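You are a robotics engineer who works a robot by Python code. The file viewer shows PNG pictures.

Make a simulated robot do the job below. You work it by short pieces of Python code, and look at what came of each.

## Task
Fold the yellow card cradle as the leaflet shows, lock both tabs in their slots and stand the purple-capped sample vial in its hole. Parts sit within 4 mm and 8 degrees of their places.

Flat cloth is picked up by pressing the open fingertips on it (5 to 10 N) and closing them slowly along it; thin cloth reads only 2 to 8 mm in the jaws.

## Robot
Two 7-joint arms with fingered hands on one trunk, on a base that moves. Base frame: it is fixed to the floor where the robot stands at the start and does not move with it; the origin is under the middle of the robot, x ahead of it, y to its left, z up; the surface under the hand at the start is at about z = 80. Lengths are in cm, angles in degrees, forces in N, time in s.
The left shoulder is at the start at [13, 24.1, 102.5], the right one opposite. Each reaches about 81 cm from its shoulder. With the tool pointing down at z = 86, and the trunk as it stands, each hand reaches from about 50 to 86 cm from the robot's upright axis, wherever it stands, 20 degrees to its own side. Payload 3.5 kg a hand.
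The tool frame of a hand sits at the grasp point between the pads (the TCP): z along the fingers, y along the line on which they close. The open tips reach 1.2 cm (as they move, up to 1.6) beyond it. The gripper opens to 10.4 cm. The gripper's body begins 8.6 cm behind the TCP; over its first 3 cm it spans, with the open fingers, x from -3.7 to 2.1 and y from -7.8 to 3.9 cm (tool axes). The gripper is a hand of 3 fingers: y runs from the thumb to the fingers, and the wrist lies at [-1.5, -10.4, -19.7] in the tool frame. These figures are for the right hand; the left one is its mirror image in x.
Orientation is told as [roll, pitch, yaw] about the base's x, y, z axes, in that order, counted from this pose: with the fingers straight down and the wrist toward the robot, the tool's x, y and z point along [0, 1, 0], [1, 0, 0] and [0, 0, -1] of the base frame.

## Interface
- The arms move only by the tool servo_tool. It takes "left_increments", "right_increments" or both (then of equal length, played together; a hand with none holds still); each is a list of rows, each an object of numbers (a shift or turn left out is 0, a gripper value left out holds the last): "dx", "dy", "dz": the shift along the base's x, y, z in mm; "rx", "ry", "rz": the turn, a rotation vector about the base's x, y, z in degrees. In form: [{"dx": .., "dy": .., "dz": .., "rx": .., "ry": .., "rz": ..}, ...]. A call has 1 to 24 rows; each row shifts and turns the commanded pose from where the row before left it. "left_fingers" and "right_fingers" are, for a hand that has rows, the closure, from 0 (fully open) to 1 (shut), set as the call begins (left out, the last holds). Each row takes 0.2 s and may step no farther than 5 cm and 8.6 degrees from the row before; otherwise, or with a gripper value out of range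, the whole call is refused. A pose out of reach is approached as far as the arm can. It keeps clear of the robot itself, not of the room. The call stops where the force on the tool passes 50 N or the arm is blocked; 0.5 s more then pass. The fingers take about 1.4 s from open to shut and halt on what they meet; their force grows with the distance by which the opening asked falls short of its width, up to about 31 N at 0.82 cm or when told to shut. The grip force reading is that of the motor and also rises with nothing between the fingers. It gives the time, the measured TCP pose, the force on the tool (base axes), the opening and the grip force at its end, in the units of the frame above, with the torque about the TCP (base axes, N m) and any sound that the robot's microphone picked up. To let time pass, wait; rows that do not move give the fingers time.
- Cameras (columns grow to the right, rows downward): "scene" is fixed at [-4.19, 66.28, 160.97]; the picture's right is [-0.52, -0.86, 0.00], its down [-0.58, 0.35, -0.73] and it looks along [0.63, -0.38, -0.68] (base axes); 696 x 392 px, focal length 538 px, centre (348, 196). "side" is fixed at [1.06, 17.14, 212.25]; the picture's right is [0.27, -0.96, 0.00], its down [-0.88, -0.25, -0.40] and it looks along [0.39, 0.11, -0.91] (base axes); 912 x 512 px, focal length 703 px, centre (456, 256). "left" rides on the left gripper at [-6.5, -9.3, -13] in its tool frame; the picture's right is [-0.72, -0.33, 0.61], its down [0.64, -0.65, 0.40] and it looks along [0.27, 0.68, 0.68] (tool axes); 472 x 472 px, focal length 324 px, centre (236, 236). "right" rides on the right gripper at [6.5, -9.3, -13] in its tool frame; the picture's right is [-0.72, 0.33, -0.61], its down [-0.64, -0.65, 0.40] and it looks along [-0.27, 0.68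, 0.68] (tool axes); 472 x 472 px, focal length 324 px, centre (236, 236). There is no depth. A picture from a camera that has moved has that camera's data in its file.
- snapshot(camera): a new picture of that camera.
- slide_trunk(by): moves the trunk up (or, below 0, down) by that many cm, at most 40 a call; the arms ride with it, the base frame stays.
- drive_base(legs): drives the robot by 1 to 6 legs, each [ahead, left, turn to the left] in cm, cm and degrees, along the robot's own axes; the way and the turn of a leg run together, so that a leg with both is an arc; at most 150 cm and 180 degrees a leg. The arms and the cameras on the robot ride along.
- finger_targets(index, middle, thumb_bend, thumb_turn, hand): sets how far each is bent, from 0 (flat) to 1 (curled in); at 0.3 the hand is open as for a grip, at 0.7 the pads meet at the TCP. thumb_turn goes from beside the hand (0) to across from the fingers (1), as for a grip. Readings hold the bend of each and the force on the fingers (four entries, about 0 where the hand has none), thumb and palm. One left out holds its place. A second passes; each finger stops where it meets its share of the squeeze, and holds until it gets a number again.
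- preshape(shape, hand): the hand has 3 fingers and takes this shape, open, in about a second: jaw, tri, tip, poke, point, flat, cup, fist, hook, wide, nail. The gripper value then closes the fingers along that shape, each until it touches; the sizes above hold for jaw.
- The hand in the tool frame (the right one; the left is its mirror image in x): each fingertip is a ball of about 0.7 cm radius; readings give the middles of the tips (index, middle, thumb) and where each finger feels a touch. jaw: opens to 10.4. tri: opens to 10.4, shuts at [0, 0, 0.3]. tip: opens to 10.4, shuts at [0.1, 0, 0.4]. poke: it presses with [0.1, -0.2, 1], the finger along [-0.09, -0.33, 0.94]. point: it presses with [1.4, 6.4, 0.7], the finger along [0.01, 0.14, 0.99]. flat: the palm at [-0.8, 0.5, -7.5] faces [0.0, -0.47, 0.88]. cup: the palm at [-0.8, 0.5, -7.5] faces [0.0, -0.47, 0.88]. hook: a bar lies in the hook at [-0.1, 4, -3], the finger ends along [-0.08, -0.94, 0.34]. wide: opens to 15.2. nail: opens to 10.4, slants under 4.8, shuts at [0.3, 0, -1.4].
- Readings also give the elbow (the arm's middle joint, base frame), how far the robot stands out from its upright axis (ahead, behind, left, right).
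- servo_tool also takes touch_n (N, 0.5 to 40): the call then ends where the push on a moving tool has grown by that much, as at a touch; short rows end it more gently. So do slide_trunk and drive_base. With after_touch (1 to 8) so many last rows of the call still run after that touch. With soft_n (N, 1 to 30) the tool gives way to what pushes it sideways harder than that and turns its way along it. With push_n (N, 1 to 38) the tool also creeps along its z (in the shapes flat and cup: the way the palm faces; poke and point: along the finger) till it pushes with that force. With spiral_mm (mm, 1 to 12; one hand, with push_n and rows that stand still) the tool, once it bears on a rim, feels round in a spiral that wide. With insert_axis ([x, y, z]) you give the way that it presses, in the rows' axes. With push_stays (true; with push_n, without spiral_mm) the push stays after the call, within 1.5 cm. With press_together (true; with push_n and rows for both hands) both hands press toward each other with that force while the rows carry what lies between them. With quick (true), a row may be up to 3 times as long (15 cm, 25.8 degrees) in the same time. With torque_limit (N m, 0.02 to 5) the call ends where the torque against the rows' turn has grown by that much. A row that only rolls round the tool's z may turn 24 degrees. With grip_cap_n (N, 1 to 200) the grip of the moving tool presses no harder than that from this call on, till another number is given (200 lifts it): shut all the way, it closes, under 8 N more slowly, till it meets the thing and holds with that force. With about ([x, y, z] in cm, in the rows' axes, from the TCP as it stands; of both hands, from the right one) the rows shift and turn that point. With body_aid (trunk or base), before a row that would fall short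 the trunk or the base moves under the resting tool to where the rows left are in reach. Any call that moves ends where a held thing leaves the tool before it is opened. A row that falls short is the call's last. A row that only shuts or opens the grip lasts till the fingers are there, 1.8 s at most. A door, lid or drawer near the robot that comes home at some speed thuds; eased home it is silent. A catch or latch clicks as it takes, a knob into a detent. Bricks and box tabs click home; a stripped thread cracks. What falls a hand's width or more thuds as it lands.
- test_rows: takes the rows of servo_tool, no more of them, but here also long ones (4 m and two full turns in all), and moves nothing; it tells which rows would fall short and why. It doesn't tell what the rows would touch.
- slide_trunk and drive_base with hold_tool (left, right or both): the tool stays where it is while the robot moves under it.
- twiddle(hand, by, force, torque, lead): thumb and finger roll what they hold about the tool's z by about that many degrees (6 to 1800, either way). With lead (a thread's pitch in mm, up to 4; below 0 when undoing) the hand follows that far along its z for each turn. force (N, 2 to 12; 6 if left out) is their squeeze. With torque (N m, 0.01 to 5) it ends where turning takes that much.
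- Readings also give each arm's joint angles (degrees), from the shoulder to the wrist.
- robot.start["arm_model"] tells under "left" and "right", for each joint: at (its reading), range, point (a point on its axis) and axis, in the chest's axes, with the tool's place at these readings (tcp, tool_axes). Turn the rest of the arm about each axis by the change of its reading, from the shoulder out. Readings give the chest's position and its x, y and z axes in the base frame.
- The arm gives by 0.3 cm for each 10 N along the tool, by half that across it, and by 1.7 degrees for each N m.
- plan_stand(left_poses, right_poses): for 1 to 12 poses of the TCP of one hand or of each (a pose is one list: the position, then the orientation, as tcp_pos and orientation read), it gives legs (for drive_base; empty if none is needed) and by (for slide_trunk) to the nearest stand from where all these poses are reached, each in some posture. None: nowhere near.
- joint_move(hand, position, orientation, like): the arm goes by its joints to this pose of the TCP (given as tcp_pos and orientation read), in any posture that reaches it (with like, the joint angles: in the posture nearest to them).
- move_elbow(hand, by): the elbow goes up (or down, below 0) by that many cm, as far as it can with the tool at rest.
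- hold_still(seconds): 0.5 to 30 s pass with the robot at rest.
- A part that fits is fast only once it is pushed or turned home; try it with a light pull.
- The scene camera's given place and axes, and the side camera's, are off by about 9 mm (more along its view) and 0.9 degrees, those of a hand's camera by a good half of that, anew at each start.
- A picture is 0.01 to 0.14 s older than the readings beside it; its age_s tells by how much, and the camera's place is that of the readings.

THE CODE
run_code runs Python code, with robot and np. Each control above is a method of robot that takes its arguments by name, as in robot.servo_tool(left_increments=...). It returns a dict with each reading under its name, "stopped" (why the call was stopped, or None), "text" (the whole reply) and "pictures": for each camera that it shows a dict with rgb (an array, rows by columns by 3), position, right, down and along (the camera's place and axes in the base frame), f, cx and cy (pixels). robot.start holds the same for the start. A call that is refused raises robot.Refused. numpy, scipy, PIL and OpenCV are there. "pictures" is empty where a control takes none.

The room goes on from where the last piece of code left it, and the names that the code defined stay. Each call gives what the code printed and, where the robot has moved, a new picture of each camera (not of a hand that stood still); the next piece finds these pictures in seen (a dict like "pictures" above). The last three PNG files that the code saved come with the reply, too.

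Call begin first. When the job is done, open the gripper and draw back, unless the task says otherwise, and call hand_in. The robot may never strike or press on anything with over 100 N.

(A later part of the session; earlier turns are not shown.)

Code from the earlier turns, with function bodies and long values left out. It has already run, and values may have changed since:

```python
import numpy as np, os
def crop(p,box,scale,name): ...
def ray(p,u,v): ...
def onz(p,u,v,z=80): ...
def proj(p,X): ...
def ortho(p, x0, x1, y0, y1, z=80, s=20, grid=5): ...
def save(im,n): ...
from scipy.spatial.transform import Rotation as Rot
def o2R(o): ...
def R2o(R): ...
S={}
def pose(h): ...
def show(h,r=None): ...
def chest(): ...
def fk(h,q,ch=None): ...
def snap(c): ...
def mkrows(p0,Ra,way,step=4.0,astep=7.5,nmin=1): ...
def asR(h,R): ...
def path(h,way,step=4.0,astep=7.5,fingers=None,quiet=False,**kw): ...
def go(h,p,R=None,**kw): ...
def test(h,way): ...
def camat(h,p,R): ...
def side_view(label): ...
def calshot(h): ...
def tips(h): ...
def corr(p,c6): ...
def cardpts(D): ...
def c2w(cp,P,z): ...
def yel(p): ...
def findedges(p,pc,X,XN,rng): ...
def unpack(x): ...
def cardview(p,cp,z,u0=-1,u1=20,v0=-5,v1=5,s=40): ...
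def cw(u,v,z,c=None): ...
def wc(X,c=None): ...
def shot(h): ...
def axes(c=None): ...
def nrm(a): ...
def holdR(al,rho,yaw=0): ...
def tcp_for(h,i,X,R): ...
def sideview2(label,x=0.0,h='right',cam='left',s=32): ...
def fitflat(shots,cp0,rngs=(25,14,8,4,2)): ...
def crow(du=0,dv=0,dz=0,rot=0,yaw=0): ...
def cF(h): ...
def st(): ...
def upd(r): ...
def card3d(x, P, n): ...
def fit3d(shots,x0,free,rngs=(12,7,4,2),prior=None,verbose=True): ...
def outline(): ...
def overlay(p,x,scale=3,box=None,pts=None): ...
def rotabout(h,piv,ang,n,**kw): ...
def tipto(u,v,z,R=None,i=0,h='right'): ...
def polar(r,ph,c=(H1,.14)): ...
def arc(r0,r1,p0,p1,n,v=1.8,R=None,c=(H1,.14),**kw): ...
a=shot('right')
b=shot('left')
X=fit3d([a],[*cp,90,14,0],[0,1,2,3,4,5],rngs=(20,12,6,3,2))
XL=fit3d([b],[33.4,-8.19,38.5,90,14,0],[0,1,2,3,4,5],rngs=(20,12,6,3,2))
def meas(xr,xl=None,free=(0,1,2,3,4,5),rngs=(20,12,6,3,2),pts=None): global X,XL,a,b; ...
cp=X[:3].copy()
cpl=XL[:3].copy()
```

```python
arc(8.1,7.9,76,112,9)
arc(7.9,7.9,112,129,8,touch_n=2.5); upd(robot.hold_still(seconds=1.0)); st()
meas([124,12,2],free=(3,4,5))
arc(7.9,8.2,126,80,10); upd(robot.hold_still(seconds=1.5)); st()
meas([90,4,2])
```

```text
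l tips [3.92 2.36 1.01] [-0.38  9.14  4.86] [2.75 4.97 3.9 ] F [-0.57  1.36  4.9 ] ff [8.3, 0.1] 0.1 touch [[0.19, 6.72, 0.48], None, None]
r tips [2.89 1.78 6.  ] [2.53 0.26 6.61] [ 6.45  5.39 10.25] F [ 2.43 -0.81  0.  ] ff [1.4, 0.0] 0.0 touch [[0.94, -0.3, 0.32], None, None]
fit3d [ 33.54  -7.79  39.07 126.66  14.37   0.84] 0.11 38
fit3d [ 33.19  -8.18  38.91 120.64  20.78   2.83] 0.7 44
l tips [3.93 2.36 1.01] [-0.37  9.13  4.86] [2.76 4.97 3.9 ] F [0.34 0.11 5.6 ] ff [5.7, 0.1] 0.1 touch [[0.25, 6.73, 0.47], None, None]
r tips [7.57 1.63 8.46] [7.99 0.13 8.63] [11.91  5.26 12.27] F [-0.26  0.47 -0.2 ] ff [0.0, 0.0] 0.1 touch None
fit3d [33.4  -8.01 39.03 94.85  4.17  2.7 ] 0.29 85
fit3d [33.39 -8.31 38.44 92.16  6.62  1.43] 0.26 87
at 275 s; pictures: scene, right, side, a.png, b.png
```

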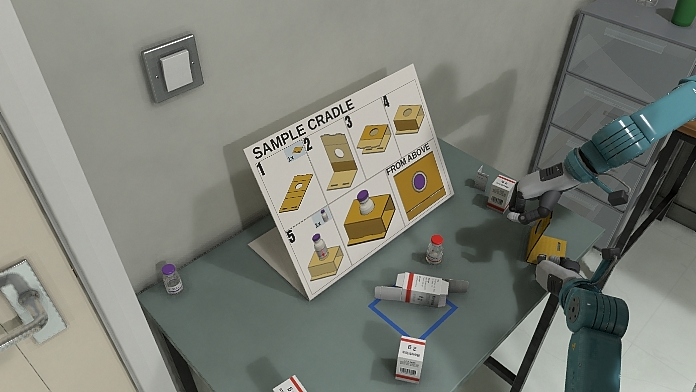

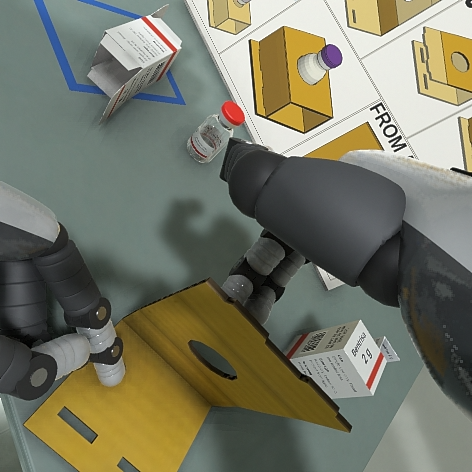

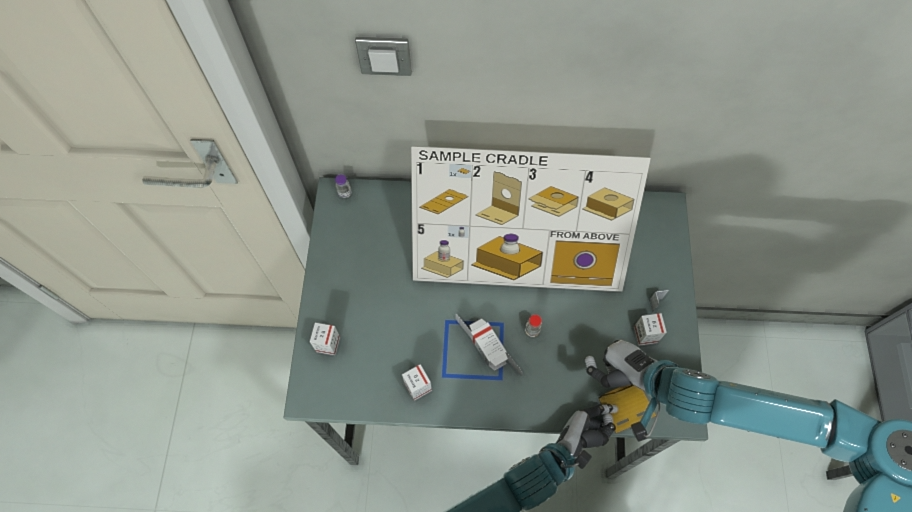

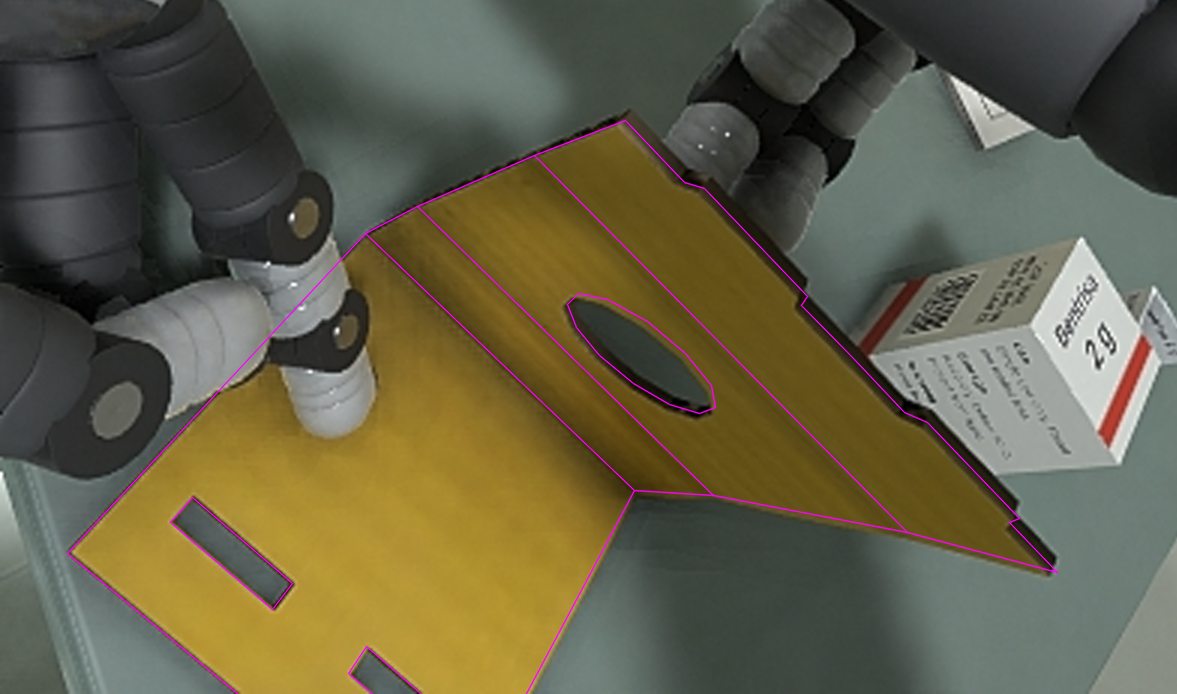

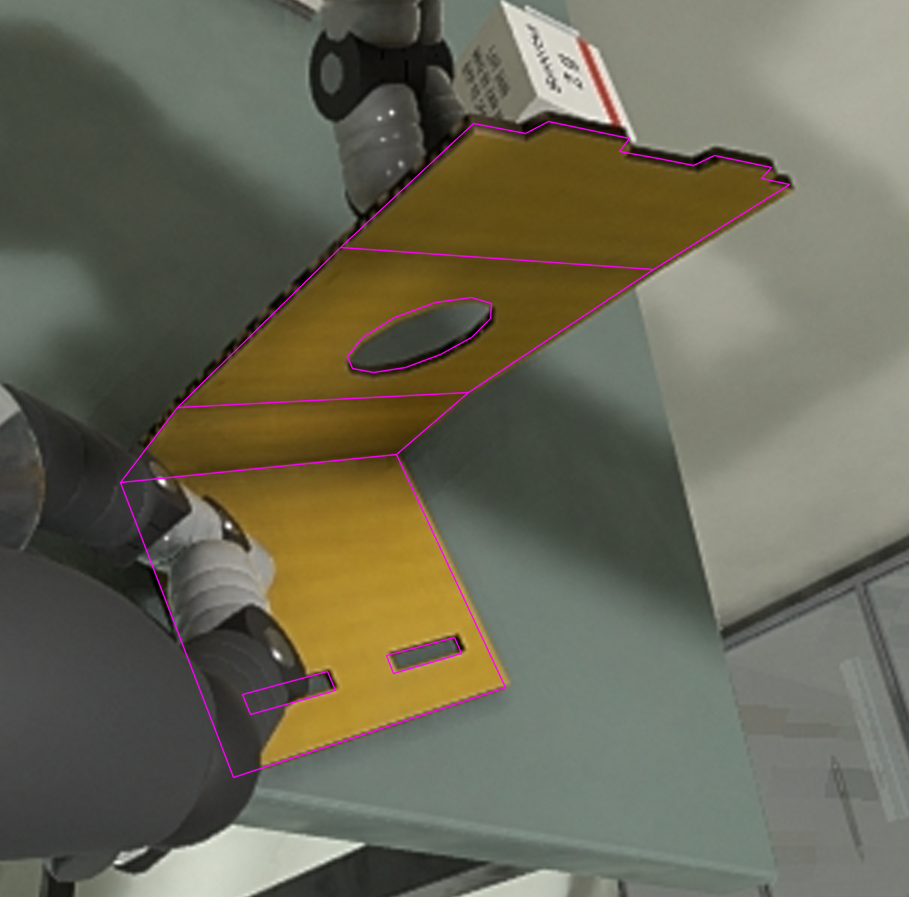

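```python
cp=X[:3].copy(); cpl=XL[:3].copy(); eu,ev,ez=axes()
upd(robot.servo_tool(left_increments=[crow(dz=.25)]*3+[{}])); st()
T=wc(tips('left'))[0]
upd(robot.servo_tool(left_increments=[crow(du=(5.4-T[0])/4,dv=(2.75-T[1])/4)]*4+[{}])); st()
upd(robot.servo_tool(left_increments=[dict(dz=-0.7)]*14,touch_n=2.5))
upd(robot.servo_tool(left_increments=[{}]*8,push_n=6,push_stays=True,insert_axis=[0,0,-1])); st()
meas([93,5,2])
```

```text
l tips [4.17 2.75 1.15] [-0.13  9.4   5.28] [2.99 5.24 4.26] F [ 0.29 -0.75 -0.3 ] ff [0.1, 0.0] 0.0 touch None
r tips [7.83 1.71 8.45] [8.25 0.22 8.62] [12.18  5.35 12.26] F [ 0.61 -0.36  0.4 ] ff [0.0, 0.0] 0.0 touch None
l tips [5.29 2.49 1.07] [0.99 9.14 5.2 ] [4.11 4.98 4.18] F [ 0.52  0.48 -0.1 ] ff [0.0, 0.1] 0.1 touch None
r tips [7.84 1.71 8.44] [8.25 0.22 8.61] [12.19  5.35 12.24] F [0.84 0.09 0.4 ] ff [0.1, 0.0] 0.0 touch None
l tips [5.53 2.46 1.09] [1.11 9.18 4.89] [4.25 5.03 3.93] F [0.01 1.28 6.4 ] ff [5.5, 0.0] 0.0 touch [[0.32, 6.78, 0.5], None, None]
r tips [7.81 1.73 8.45] [8.23 0.23 8.62] [12.15  5.36 12.26] F [-0.12  0.48  0.2 ] ff [0.0, 0.0] 0.0 touch None
fit3d [33.44 -7.86 38.49 94.05  4.15  2.47] 0.28 84
fit3d [33.41 -8.11 38.08 92.56  4.93  2.29] 0.26 89
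at 281 s; pictures: scene, left, side, a.png, b.png
```

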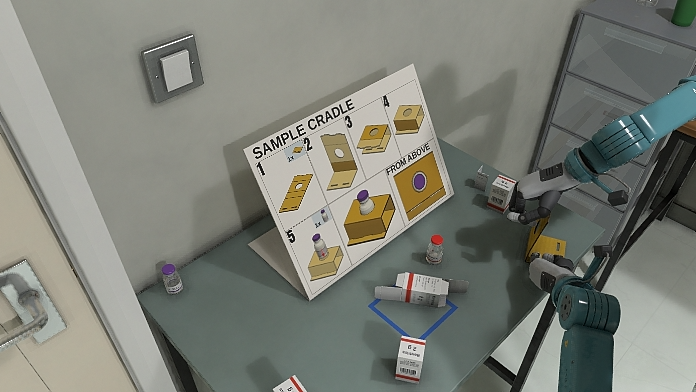

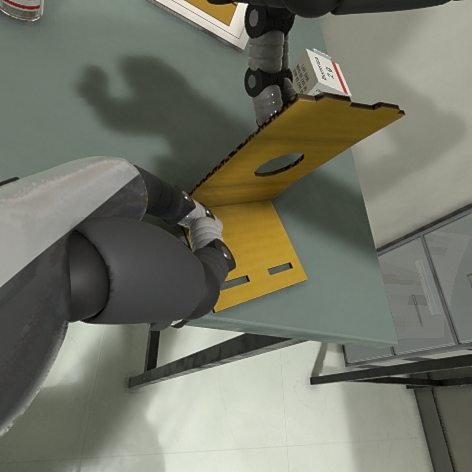

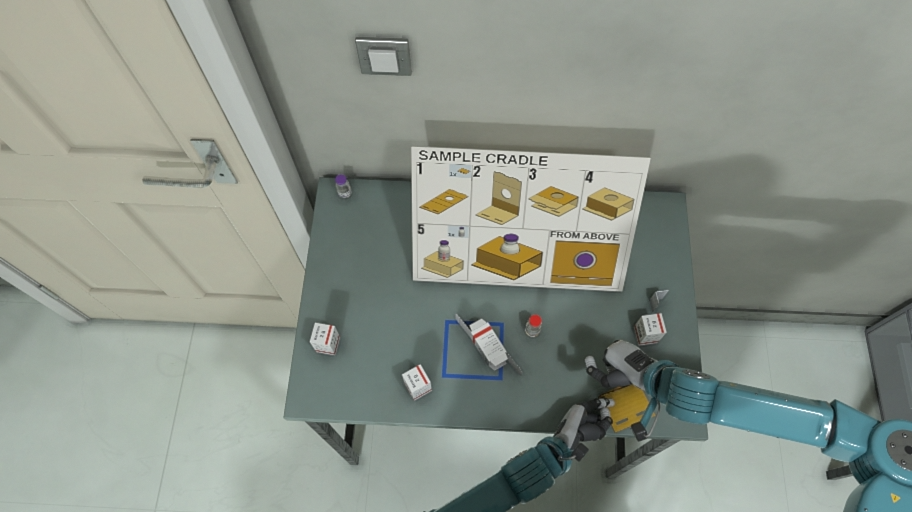

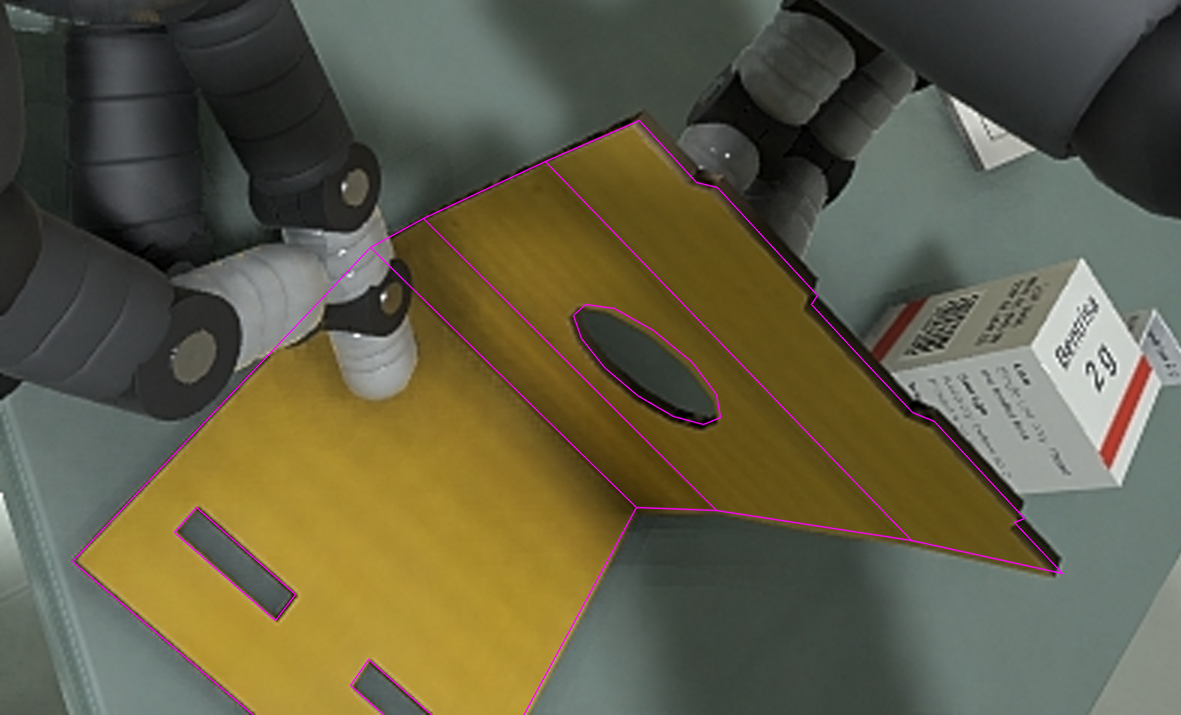

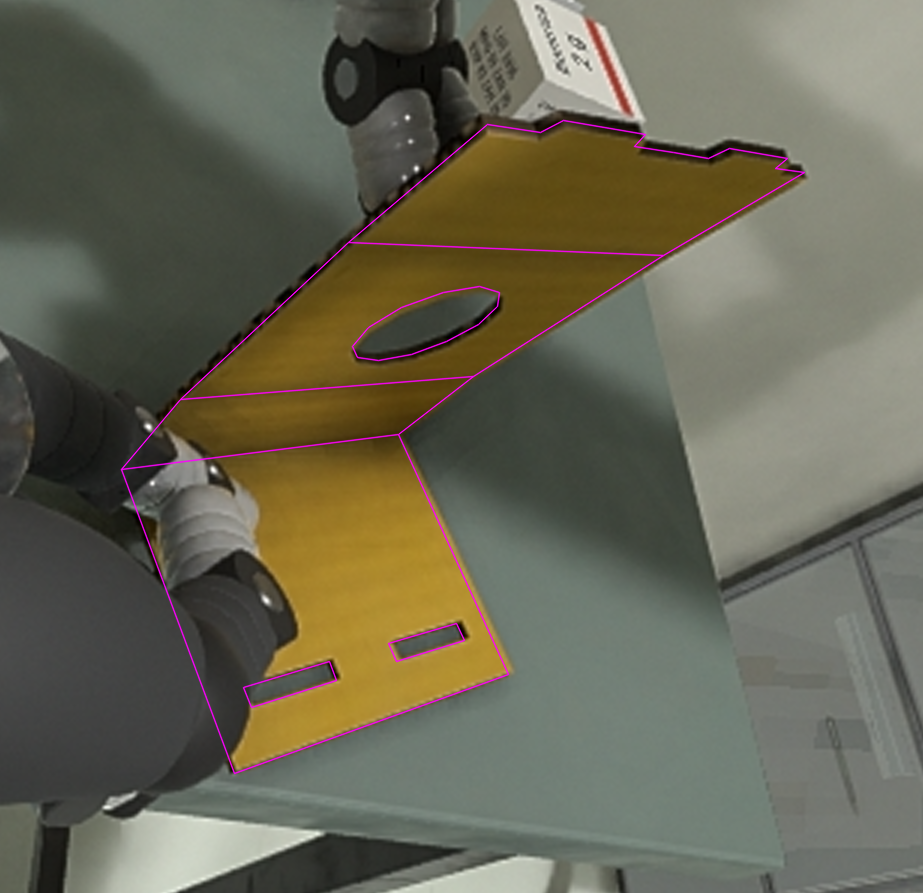

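```python
cp=X[:3].copy(); cpl=XL[:3].copy(); eu,ev,ez=axes(); RS=o2R([0,0,cp[2]+8])
C2=(6.45,3.18)
path('right',[tipto(7.7,1.7,9.6)],step=.6,quiet=True)
arc(6.5,6.5,80,132,18,v=1.7,c=C2,touch_n=4); upd(robot.hold_still(seconds=1.0)); st()
meas([100,40,3])
```

```text
l tips [5.24 2.48 1.05] [0.76 9.17 4.84] [3.94 5.04 3.89] F [-0.36  0.03  5.8 ] ff [10.5, 0.0] 0.0 touch [[0.16, 6.76, 0.49], None, None]
r tips [1.71 1.66 8.07] [2.46 0.26 8.25] [ 6.4   5.39 11.88] F [ 1.45 -0.26  0.1 ] ff [1.0, 0.1] 0.1 touch [[0.82, -1.43, -0.07], None, None]
fit3d [ 33.25  -7.74  36.9  108.11  31.57  -0.58] 0.12 74
fit3d [ 33.41  -8.04  36.49 107.29  31.48   0.7 ] 0.29 71
at 286 s; pictures: scene, right, side, a.png, b.png
```

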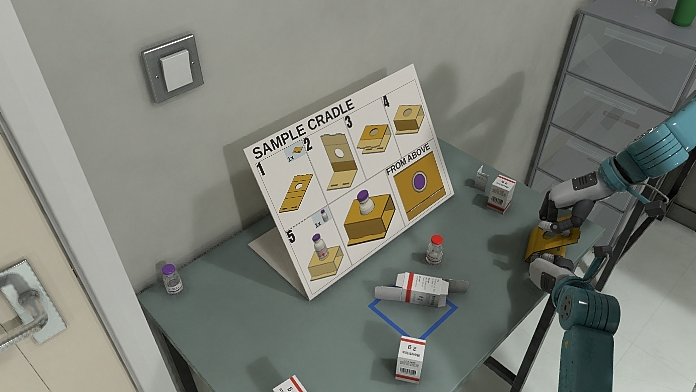

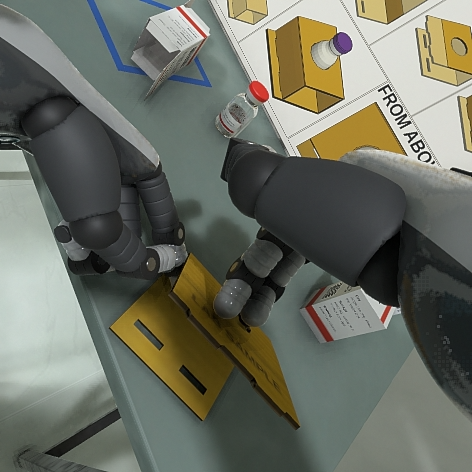

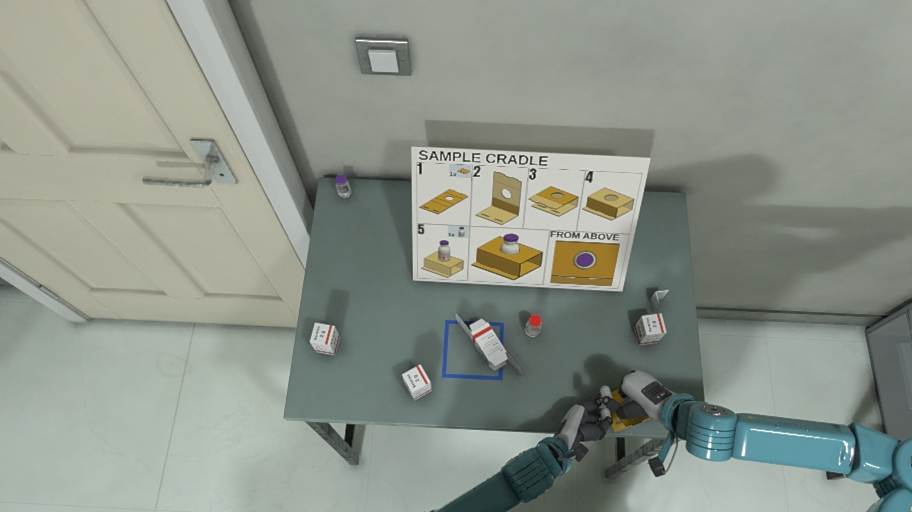

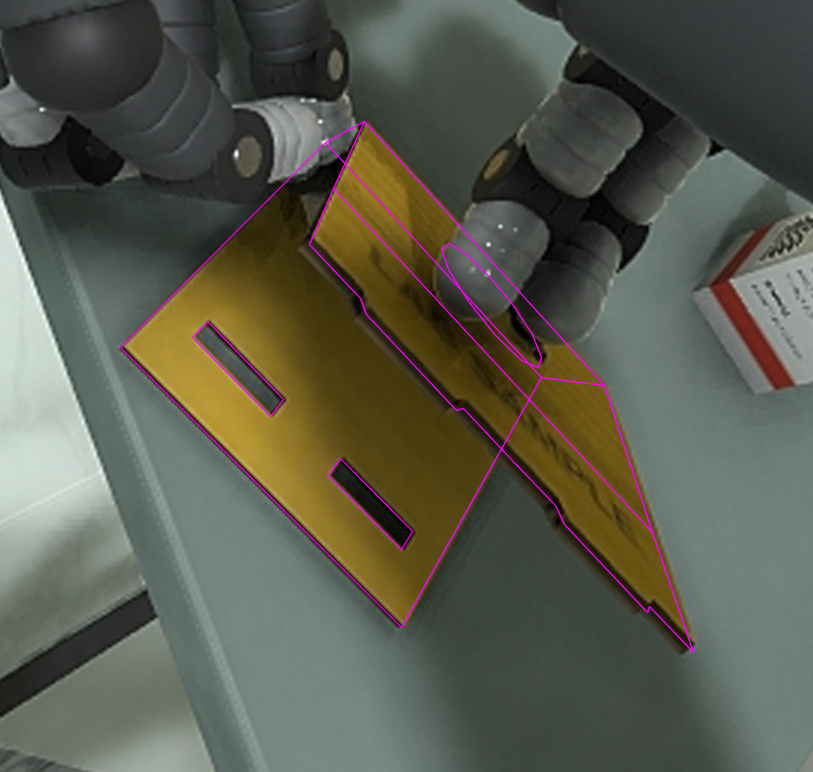

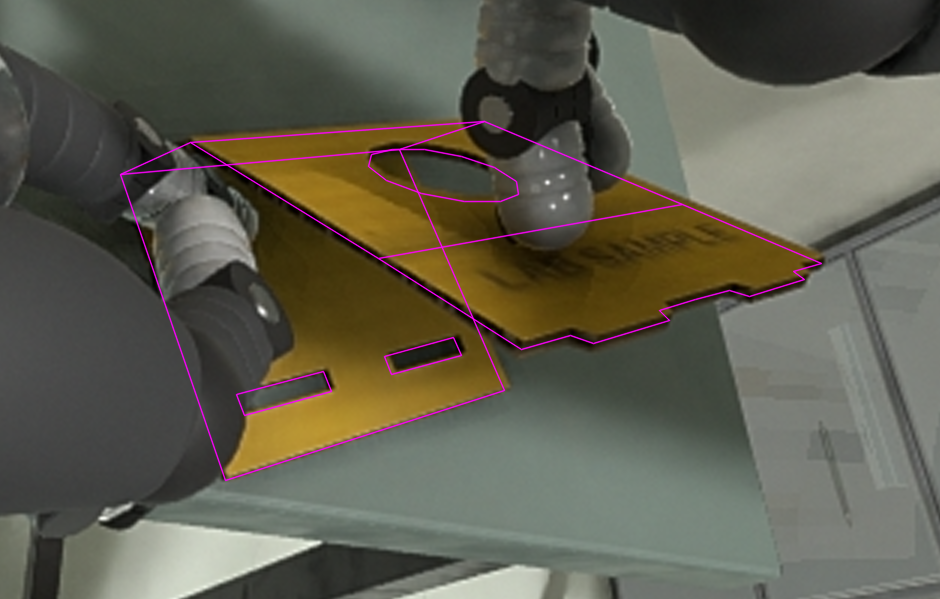

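```python
cp=X[:3].copy(); cpl=XL[:3].copy(); eu,ev,ez=axes()
C2=(6.05,3.08)
def pitchR(pitch,yawoff=8): return Rot.from_rotvec(ev*np.radians(pitch)).as_matrix()@o2R([0,0,cp[2]+yawoff])
way=[]
for t in np.linspace(0,1,15)[1:]:
    u,z=polar(6.6-0.2*t,131+(170-131)*t,C2); way.append(tipto(u,1.5,z,pitchR(-12*t)))
path('right',way,step=2,quiet=True,touch_n=3); upd(robot.hold_still(seconds=1.0)); st()
meas([108,70,3])
```

```text
l tips [5.27 2.4  1.05] [0.61 8.97 4.83] [3.9  4.93 3.88] F [-0.34  0.38  5.8 ] ff [10.1, 0.1] 0.0 touch [[0.22, 6.81, 0.53], None, None]
r tips [0.28 1.65 4.01] [0.37 0.16 4.56] [3.37 5.37 8.94] F [0.62 0.16 1.  ] ff [0.9, 0.0] 0.0 touch [[0.96, -0.73, 0.33], None, None]
fit3d [ 33.02  -7.83  36.45 105.63  76.54  -2.87] 0.27 35
fit3d [ 34.3   -8.03  34.04 129.02  45.61  19.79] 0.17 9
at 291 s; pictures: scene, right, side, a.png, b.png
```

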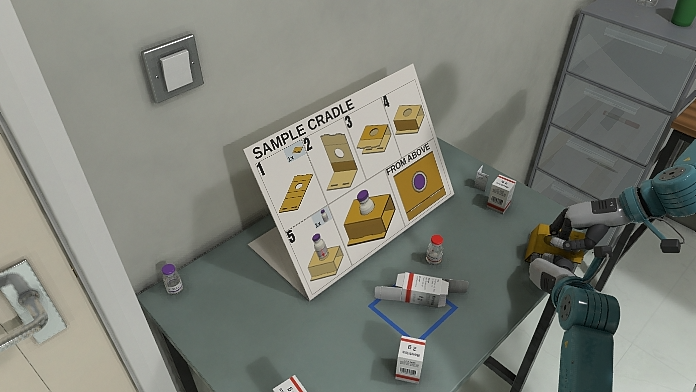

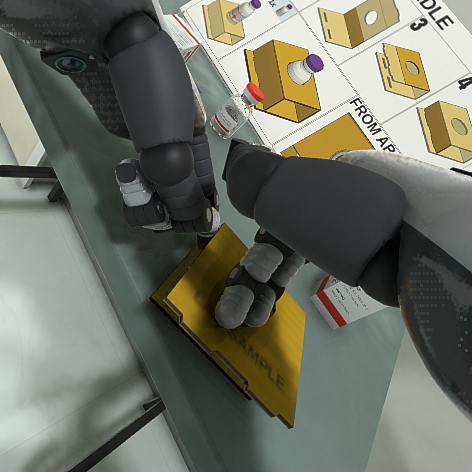

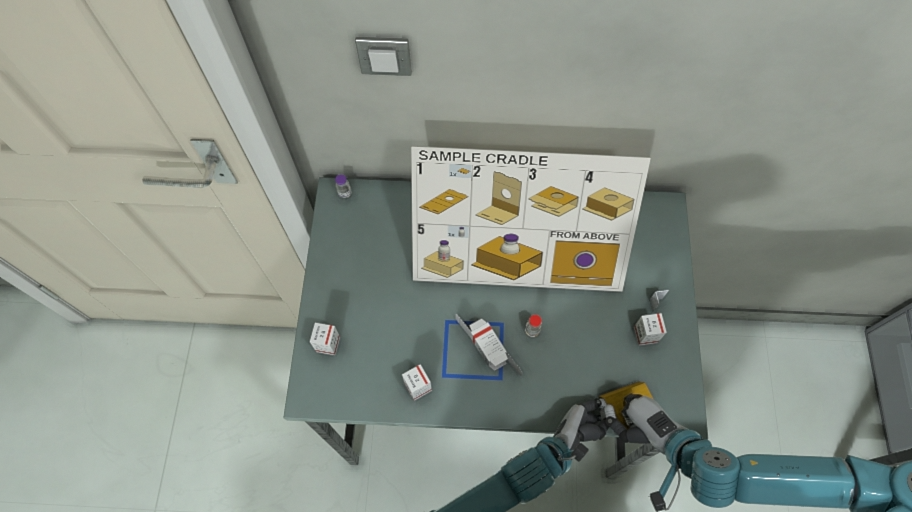

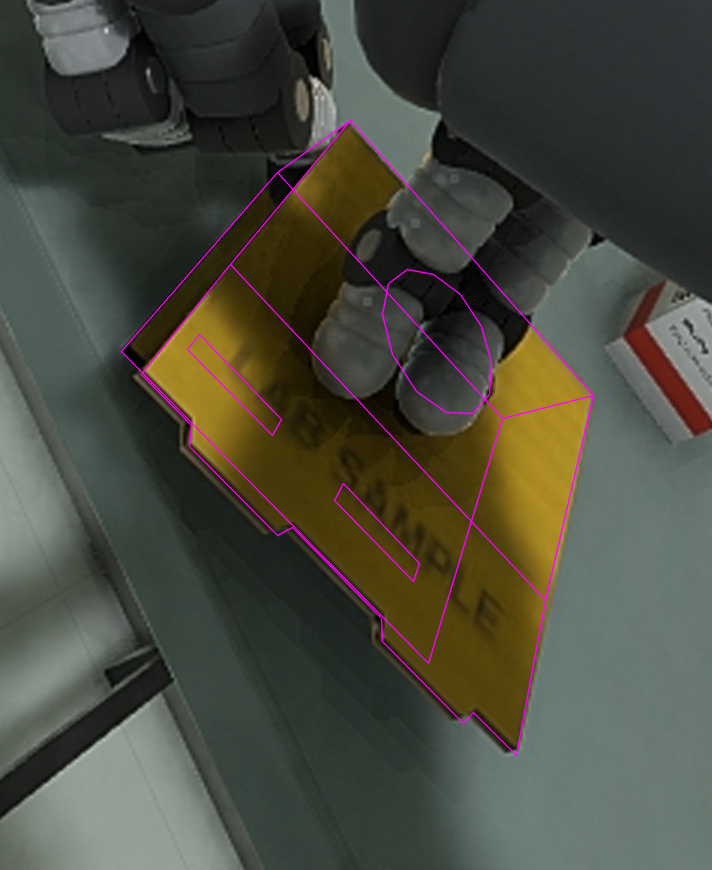

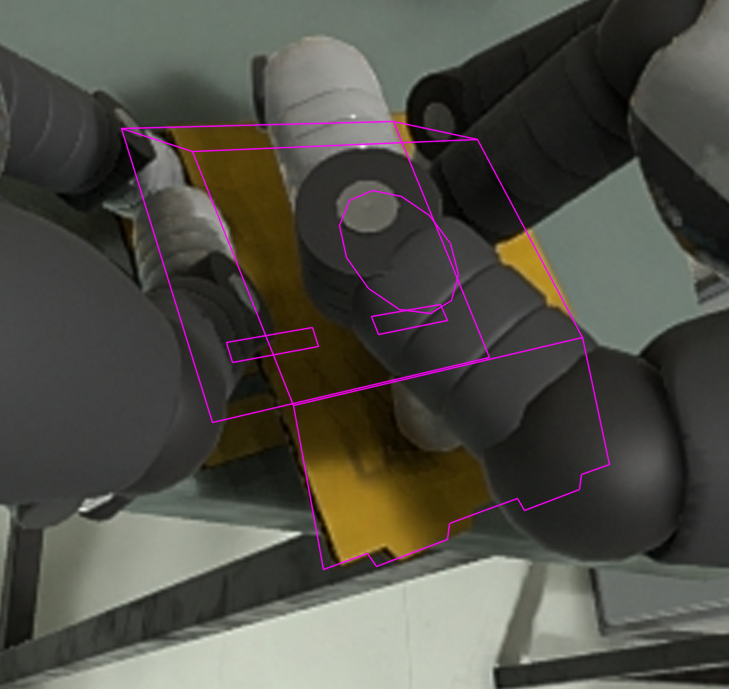

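```python
upd(robot.servo_tool(right_increments=[crow(dz=-.12,du=.01)]*12,touch_n=2.0)); upd(robot.hold_still(seconds=1.0)); st()
a=shot('right'); X=fit3d([a],[33.02,-7.83,36.45,106,88,0],[3,4,5],rngs=(12,6,3,2)); 
way=[]
for t in np.linspace(0,1,9)[1:]:
    u,z=polar(6.3+1.2*t,180+(115-180)*t,C2); way.append(tipto(u,1.0-2*t,z,pitchR(-12+12*t)))
path('right',way,step=2,quiet=True); upd(robot.hold_still(seconds=1.0)); st()
cp=np.array([33.1,-7.8,36.5]); cpl=np.array([33.2,-8.1,36.2])
meas([93,60,0])
```

```text
l tips [5.35 2.41 0.99] [0.65 9.05 4.65] [3.94 5.   3.72] F [0.3 0.9 7.1] ff [11.3, 0.1] 0.0 touch [[0.18, 6.72, 0.6], None, None]
r tips [-0.61  1.51  3.07] [0.51 0.18 2.98] [3.47 5.49 7.3 ] F [ 0.9 -0.3  1.3] ff [0.0, 0.8] 0.0 touch [None, [-0.93, -0.51, -0.29], None]
fit3d [ 33.02  -7.83  36.45 106.5   83.98  -5.29] 0.32 29
l tips [5.35 2.41 1.  ] [0.64 9.03 4.68] [3.93 5.   3.73] F [ 0.88 -0.66  6.  ] ff [6.0, 0.0] 0.0 touch [[0.17, 6.76, 0.5], None, None]
r tips [ 3.58 -0.93  9.35] [ 4.01 -2.4   9.63] [ 7.9   2.84 13.31] F [-0.24 -0.32  0.1 ] ff [0.0, 0.0] 0.0 touch None
fit3d [33.42 -7.78 36.38 93.43 59.    1.32] 0.18 82
fit3d [33.42 -8.06 36.18 92.62 58.82  4.18] 0.3 75
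at 298 s; pictures: scene, right, side, a.png, b.png
```

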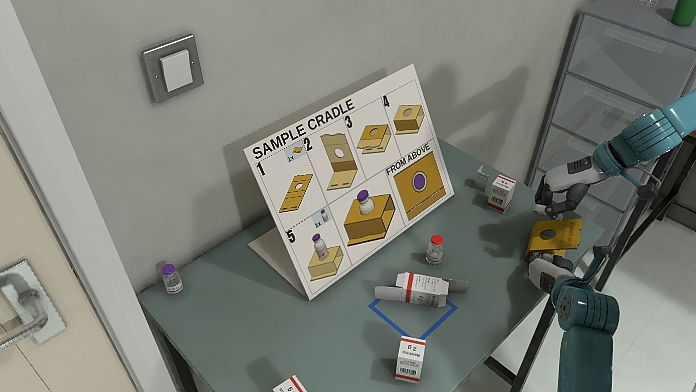

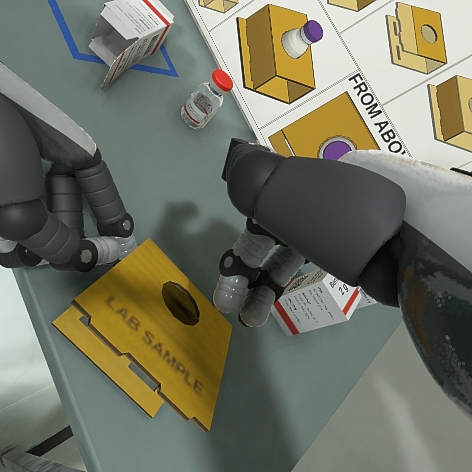

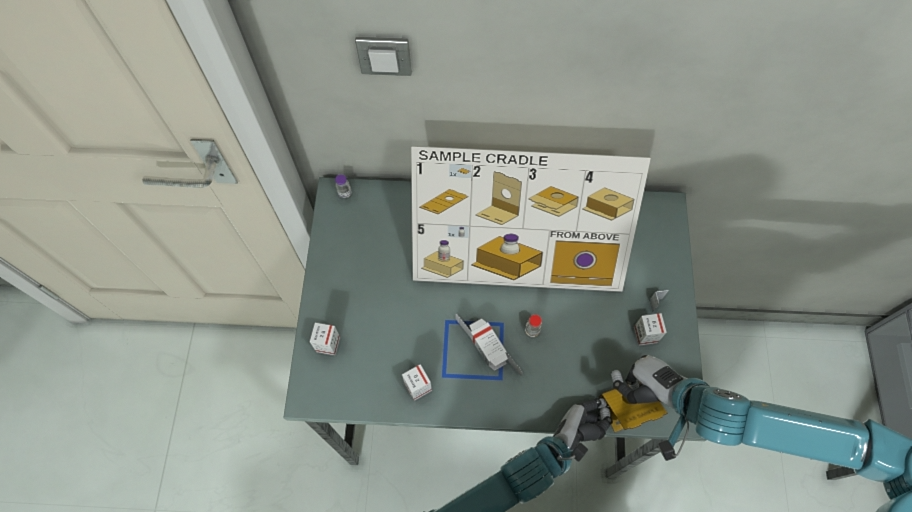

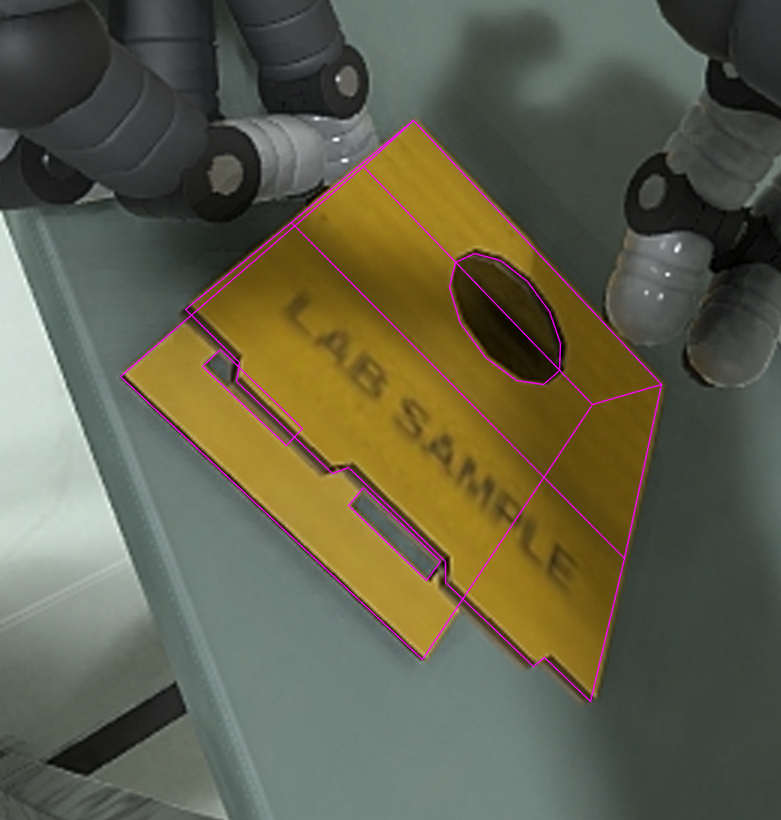

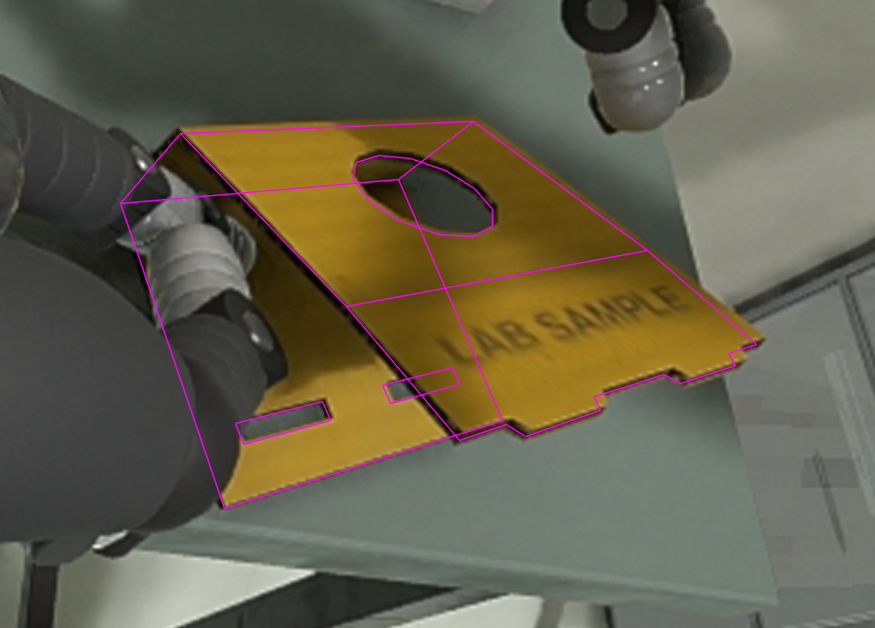

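```python
cp=X[:3].copy(); cpl=XL[:3].copy(); eu,ev,ez=axes()
upd(robot.servo_tool(left_increments=[crow(dz=.2)]*3+[{}])); st()
T=wc(tips('left'))[0]
upd(robot.servo_tool(left_increments=[crow(du=(3.4-T[0])/4,dv=(3.0-T[1])/4,dz=.05)]*4+[{}])); st()
upd(robot.finger_targets(thumb_bend=0.15,thumb_turn=1.0,hand='left')); upd(robot.hold_still(seconds=0.7)); st(); print(S['left_fingertips'],S['left_bend'])
def lfinger():
    pl,Rl=pose('left'); t=np.array(S['left_fingertips'][0]); m=np.array([-.7,3.4,-7.5])
    return np.array([pl+Rl@(t+(m-t)*s) for s in(0,.19,.5,1)])
print(wc(lfinger()))
meas([93,59,2],pts=lfinger())
save(overlay(a,X,box=(0,130,330,460),pts=lfinger()),'a.png')
```

```text
l tips [5.13 2.5  1.06] [0.48 9.01 5.05] [3.79 5.   4.06] F [-0.41 -1.06  1.3 ] ff [1.7, 0.0] 0.0 touch [[0.42, 6.86, 0.54], None, None]
r tips [ 3.49 -0.79  9.36] [ 3.94 -2.25  9.64] [ 7.67  3.05 13.21] F [-0.16 -0.38 -0.6 ] ff [0.0, 0.1] 0.0 touch None
l tips [3.29 3.14 1.23] [-1.38  9.55  5.29] [1.93 5.54 4.29] F [0.7  0.11 0.4 ] ff [0.0, 0.1] 0.1 touch None
r tips [ 3.49 -0.79  9.36] [ 3.93 -2.25  9.64] [ 7.74  3.02 13.25] F [-0.32  0.24  0.  ] ff [0.1, 0.0] 0.0 touch None
l tips [3.31 3.13 1.21] [-1.36  9.55  5.27] [-8.36  6.6   6.82] F [-0.7  -0.11 -0.3 ] ff [0.1, 0.0] 0.0 touch None
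r tips [ 3.5  -0.79  9.35] [ 3.94 -2.25  9.63] [ 7.75  3.01 13.24] F [-0.96  0.21 -0.4 ] ff [0.0, 0.1] 0.1 touch None
[[0.01, 6.2, 0.04], [0.98, -1.07, -5.01], [-0.09, -7.19, -0.37]] [0.28, 0.95, 0.11, 0.97]
[[3.31 3.13 1.21]
 [3.44 4.39 2.09]
 [3.65 6.43 3.52]
 [4.   9.72 5.83]]
fit3d [ 33.08  -7.53  38.93 108.97  44.08  -0.08] 0.35 51
fit3d [32.11 -8.32 37.48 92.68 58.44  3.12] 0.27 77
at 302 s; pictures: scene, left, side, b.png, a.png
```

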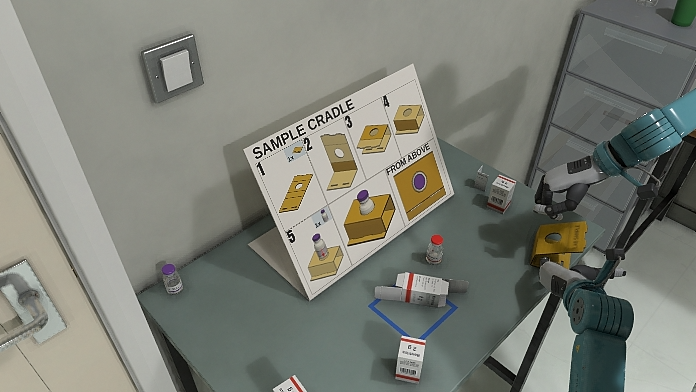

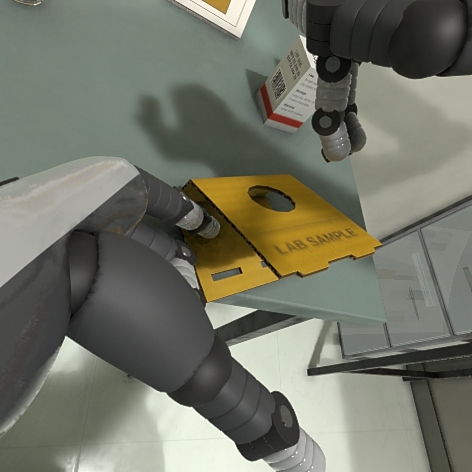

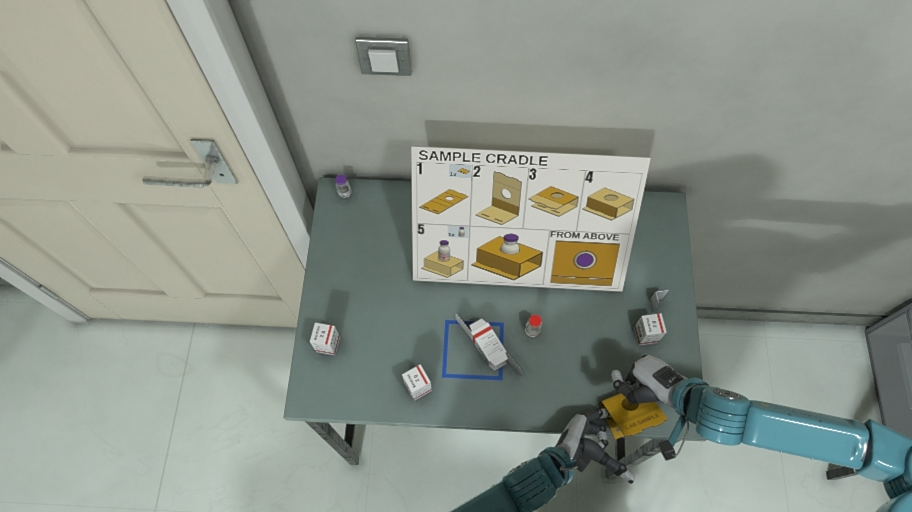

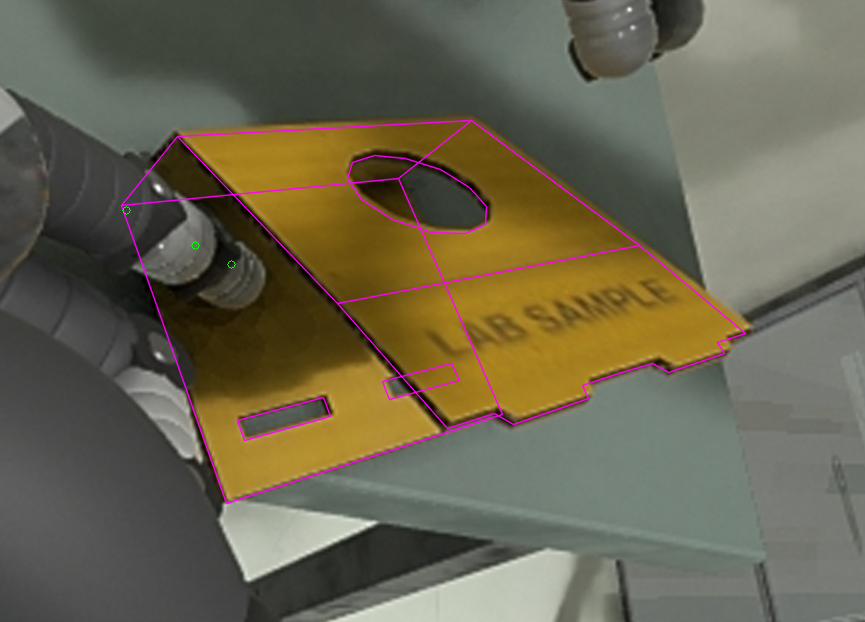

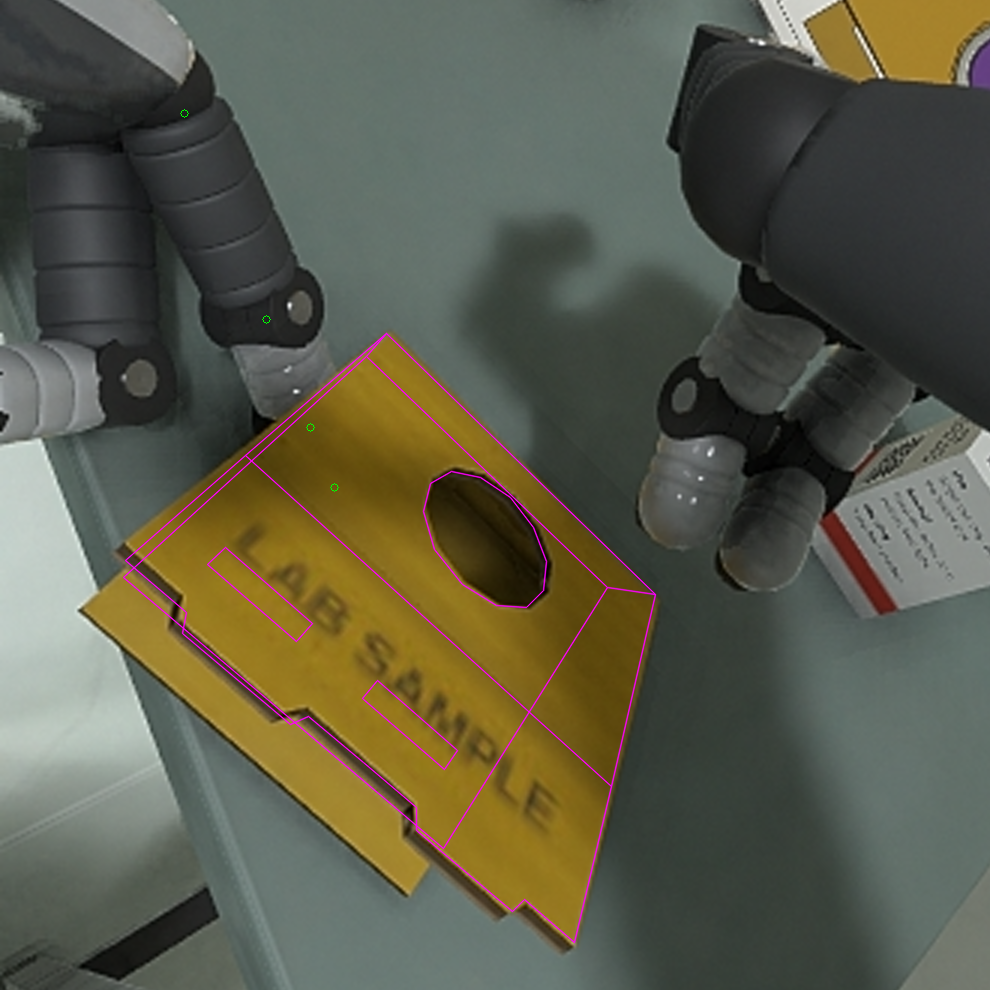

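```python
cpl=XL[:3].copy(); cp=cpl+[0.02,0.28,0.2]
X=fit3d([a],[*cp,93,59,2],range(6),rngs=(6,3,2)); cp=X[:3].copy(); eu,ev,ez=axes(); st()
upd(robot.servo_tool(left_increments=[crow(dv=-.2,dz=.03)]*3+[{}]))
upd(robot.servo_tool(left_increments=[dict(dz=-0.7)]*14,touch_n=2.0)); st()
upd(robot.servo_tool(left_increments=[{}]*2+[crow(du=.22,dv=.05)]*16+[{}]*2,push_n=3,insert_axis=[0,0,-1])); st()
sh=eu*3.4+ev*.8
cp[:2]+=sh[:2]; cpl[:2]+=sh[:2]
b=shot('left'); XL=fit3d([b],[*cpl,93,59,2],[0,1,2],rngs=(30,20,12,6,3,2)); cpl=XL[:3].copy(); cp=cpl+[0.02,0.28,0.2]
meas([93,59,2],rngs=(8,4,2))
```

```text
fit3d [32.26 -8.04 37.7  93.15 59.05  0.98] 0.21 66
l tips [4.46 2.56 1.21] [-0.06  9.08  5.27] [-7.12  6.29  6.82] F [-0.7  -0.09 -0.3 ] ff [0.1, 0.0] 0.0 touch None
r tips [ 4.56 -1.37  9.35] [ 4.97 -2.84  9.63] [ 8.9   2.34 13.24] F [-0.96  0.23 -0.4 ] ff [0.0, 0.1] 0.1 touch None
l tips [4.54 1.97 1.16] [0.03 8.57 5.2 ] [-7.04  5.78  6.74] F [-0.14  1.12  0.9 ] ff [0.9, 0.1] 0.0 touch [[0.45, 6.89, 0.45], None, None]
r tips [ 4.56 -1.37  9.34] [ 4.97 -2.84  9.62] [ 8.88  2.38 13.29] F [-1.13 -0.64 -0.3 ] ff [0.0, 0.0] 0.0 touch None
stopped in row 6 (left hand): the force on the tool changed by as much as was asked; the commanded pose now lies on the row's line, as far along as the tool got
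l tips [7.77 2.46 1.02] [3.41 9.15 4.97] [-3.66  6.37  6.51] F [-0.63  0.49  3.  ] ff [2.7, 0.1] 0.0 touch [[0.49, 6.6, 0.58], None, None]
r tips [ 4.53 -1.37  9.36] [ 4.95 -2.84  9.64] [ 8.89  2.25 13.24] F [ 0.32 -0.24  0.  ] ff [0.0, 0.0] 0.0 touch None
fit3d [34.24 -5.78 37.08 93.   59.    2.  ] 0.35 72
fit3d [34.25 -5.56 36.74 92.87 59.21  1.11] 0.11 85
fit3d [34.15 -5.74 36.48 92.52 58.75  2.58] 0.29 73
at 309 s; pictures: scene, left, side, a.png, b.png
```

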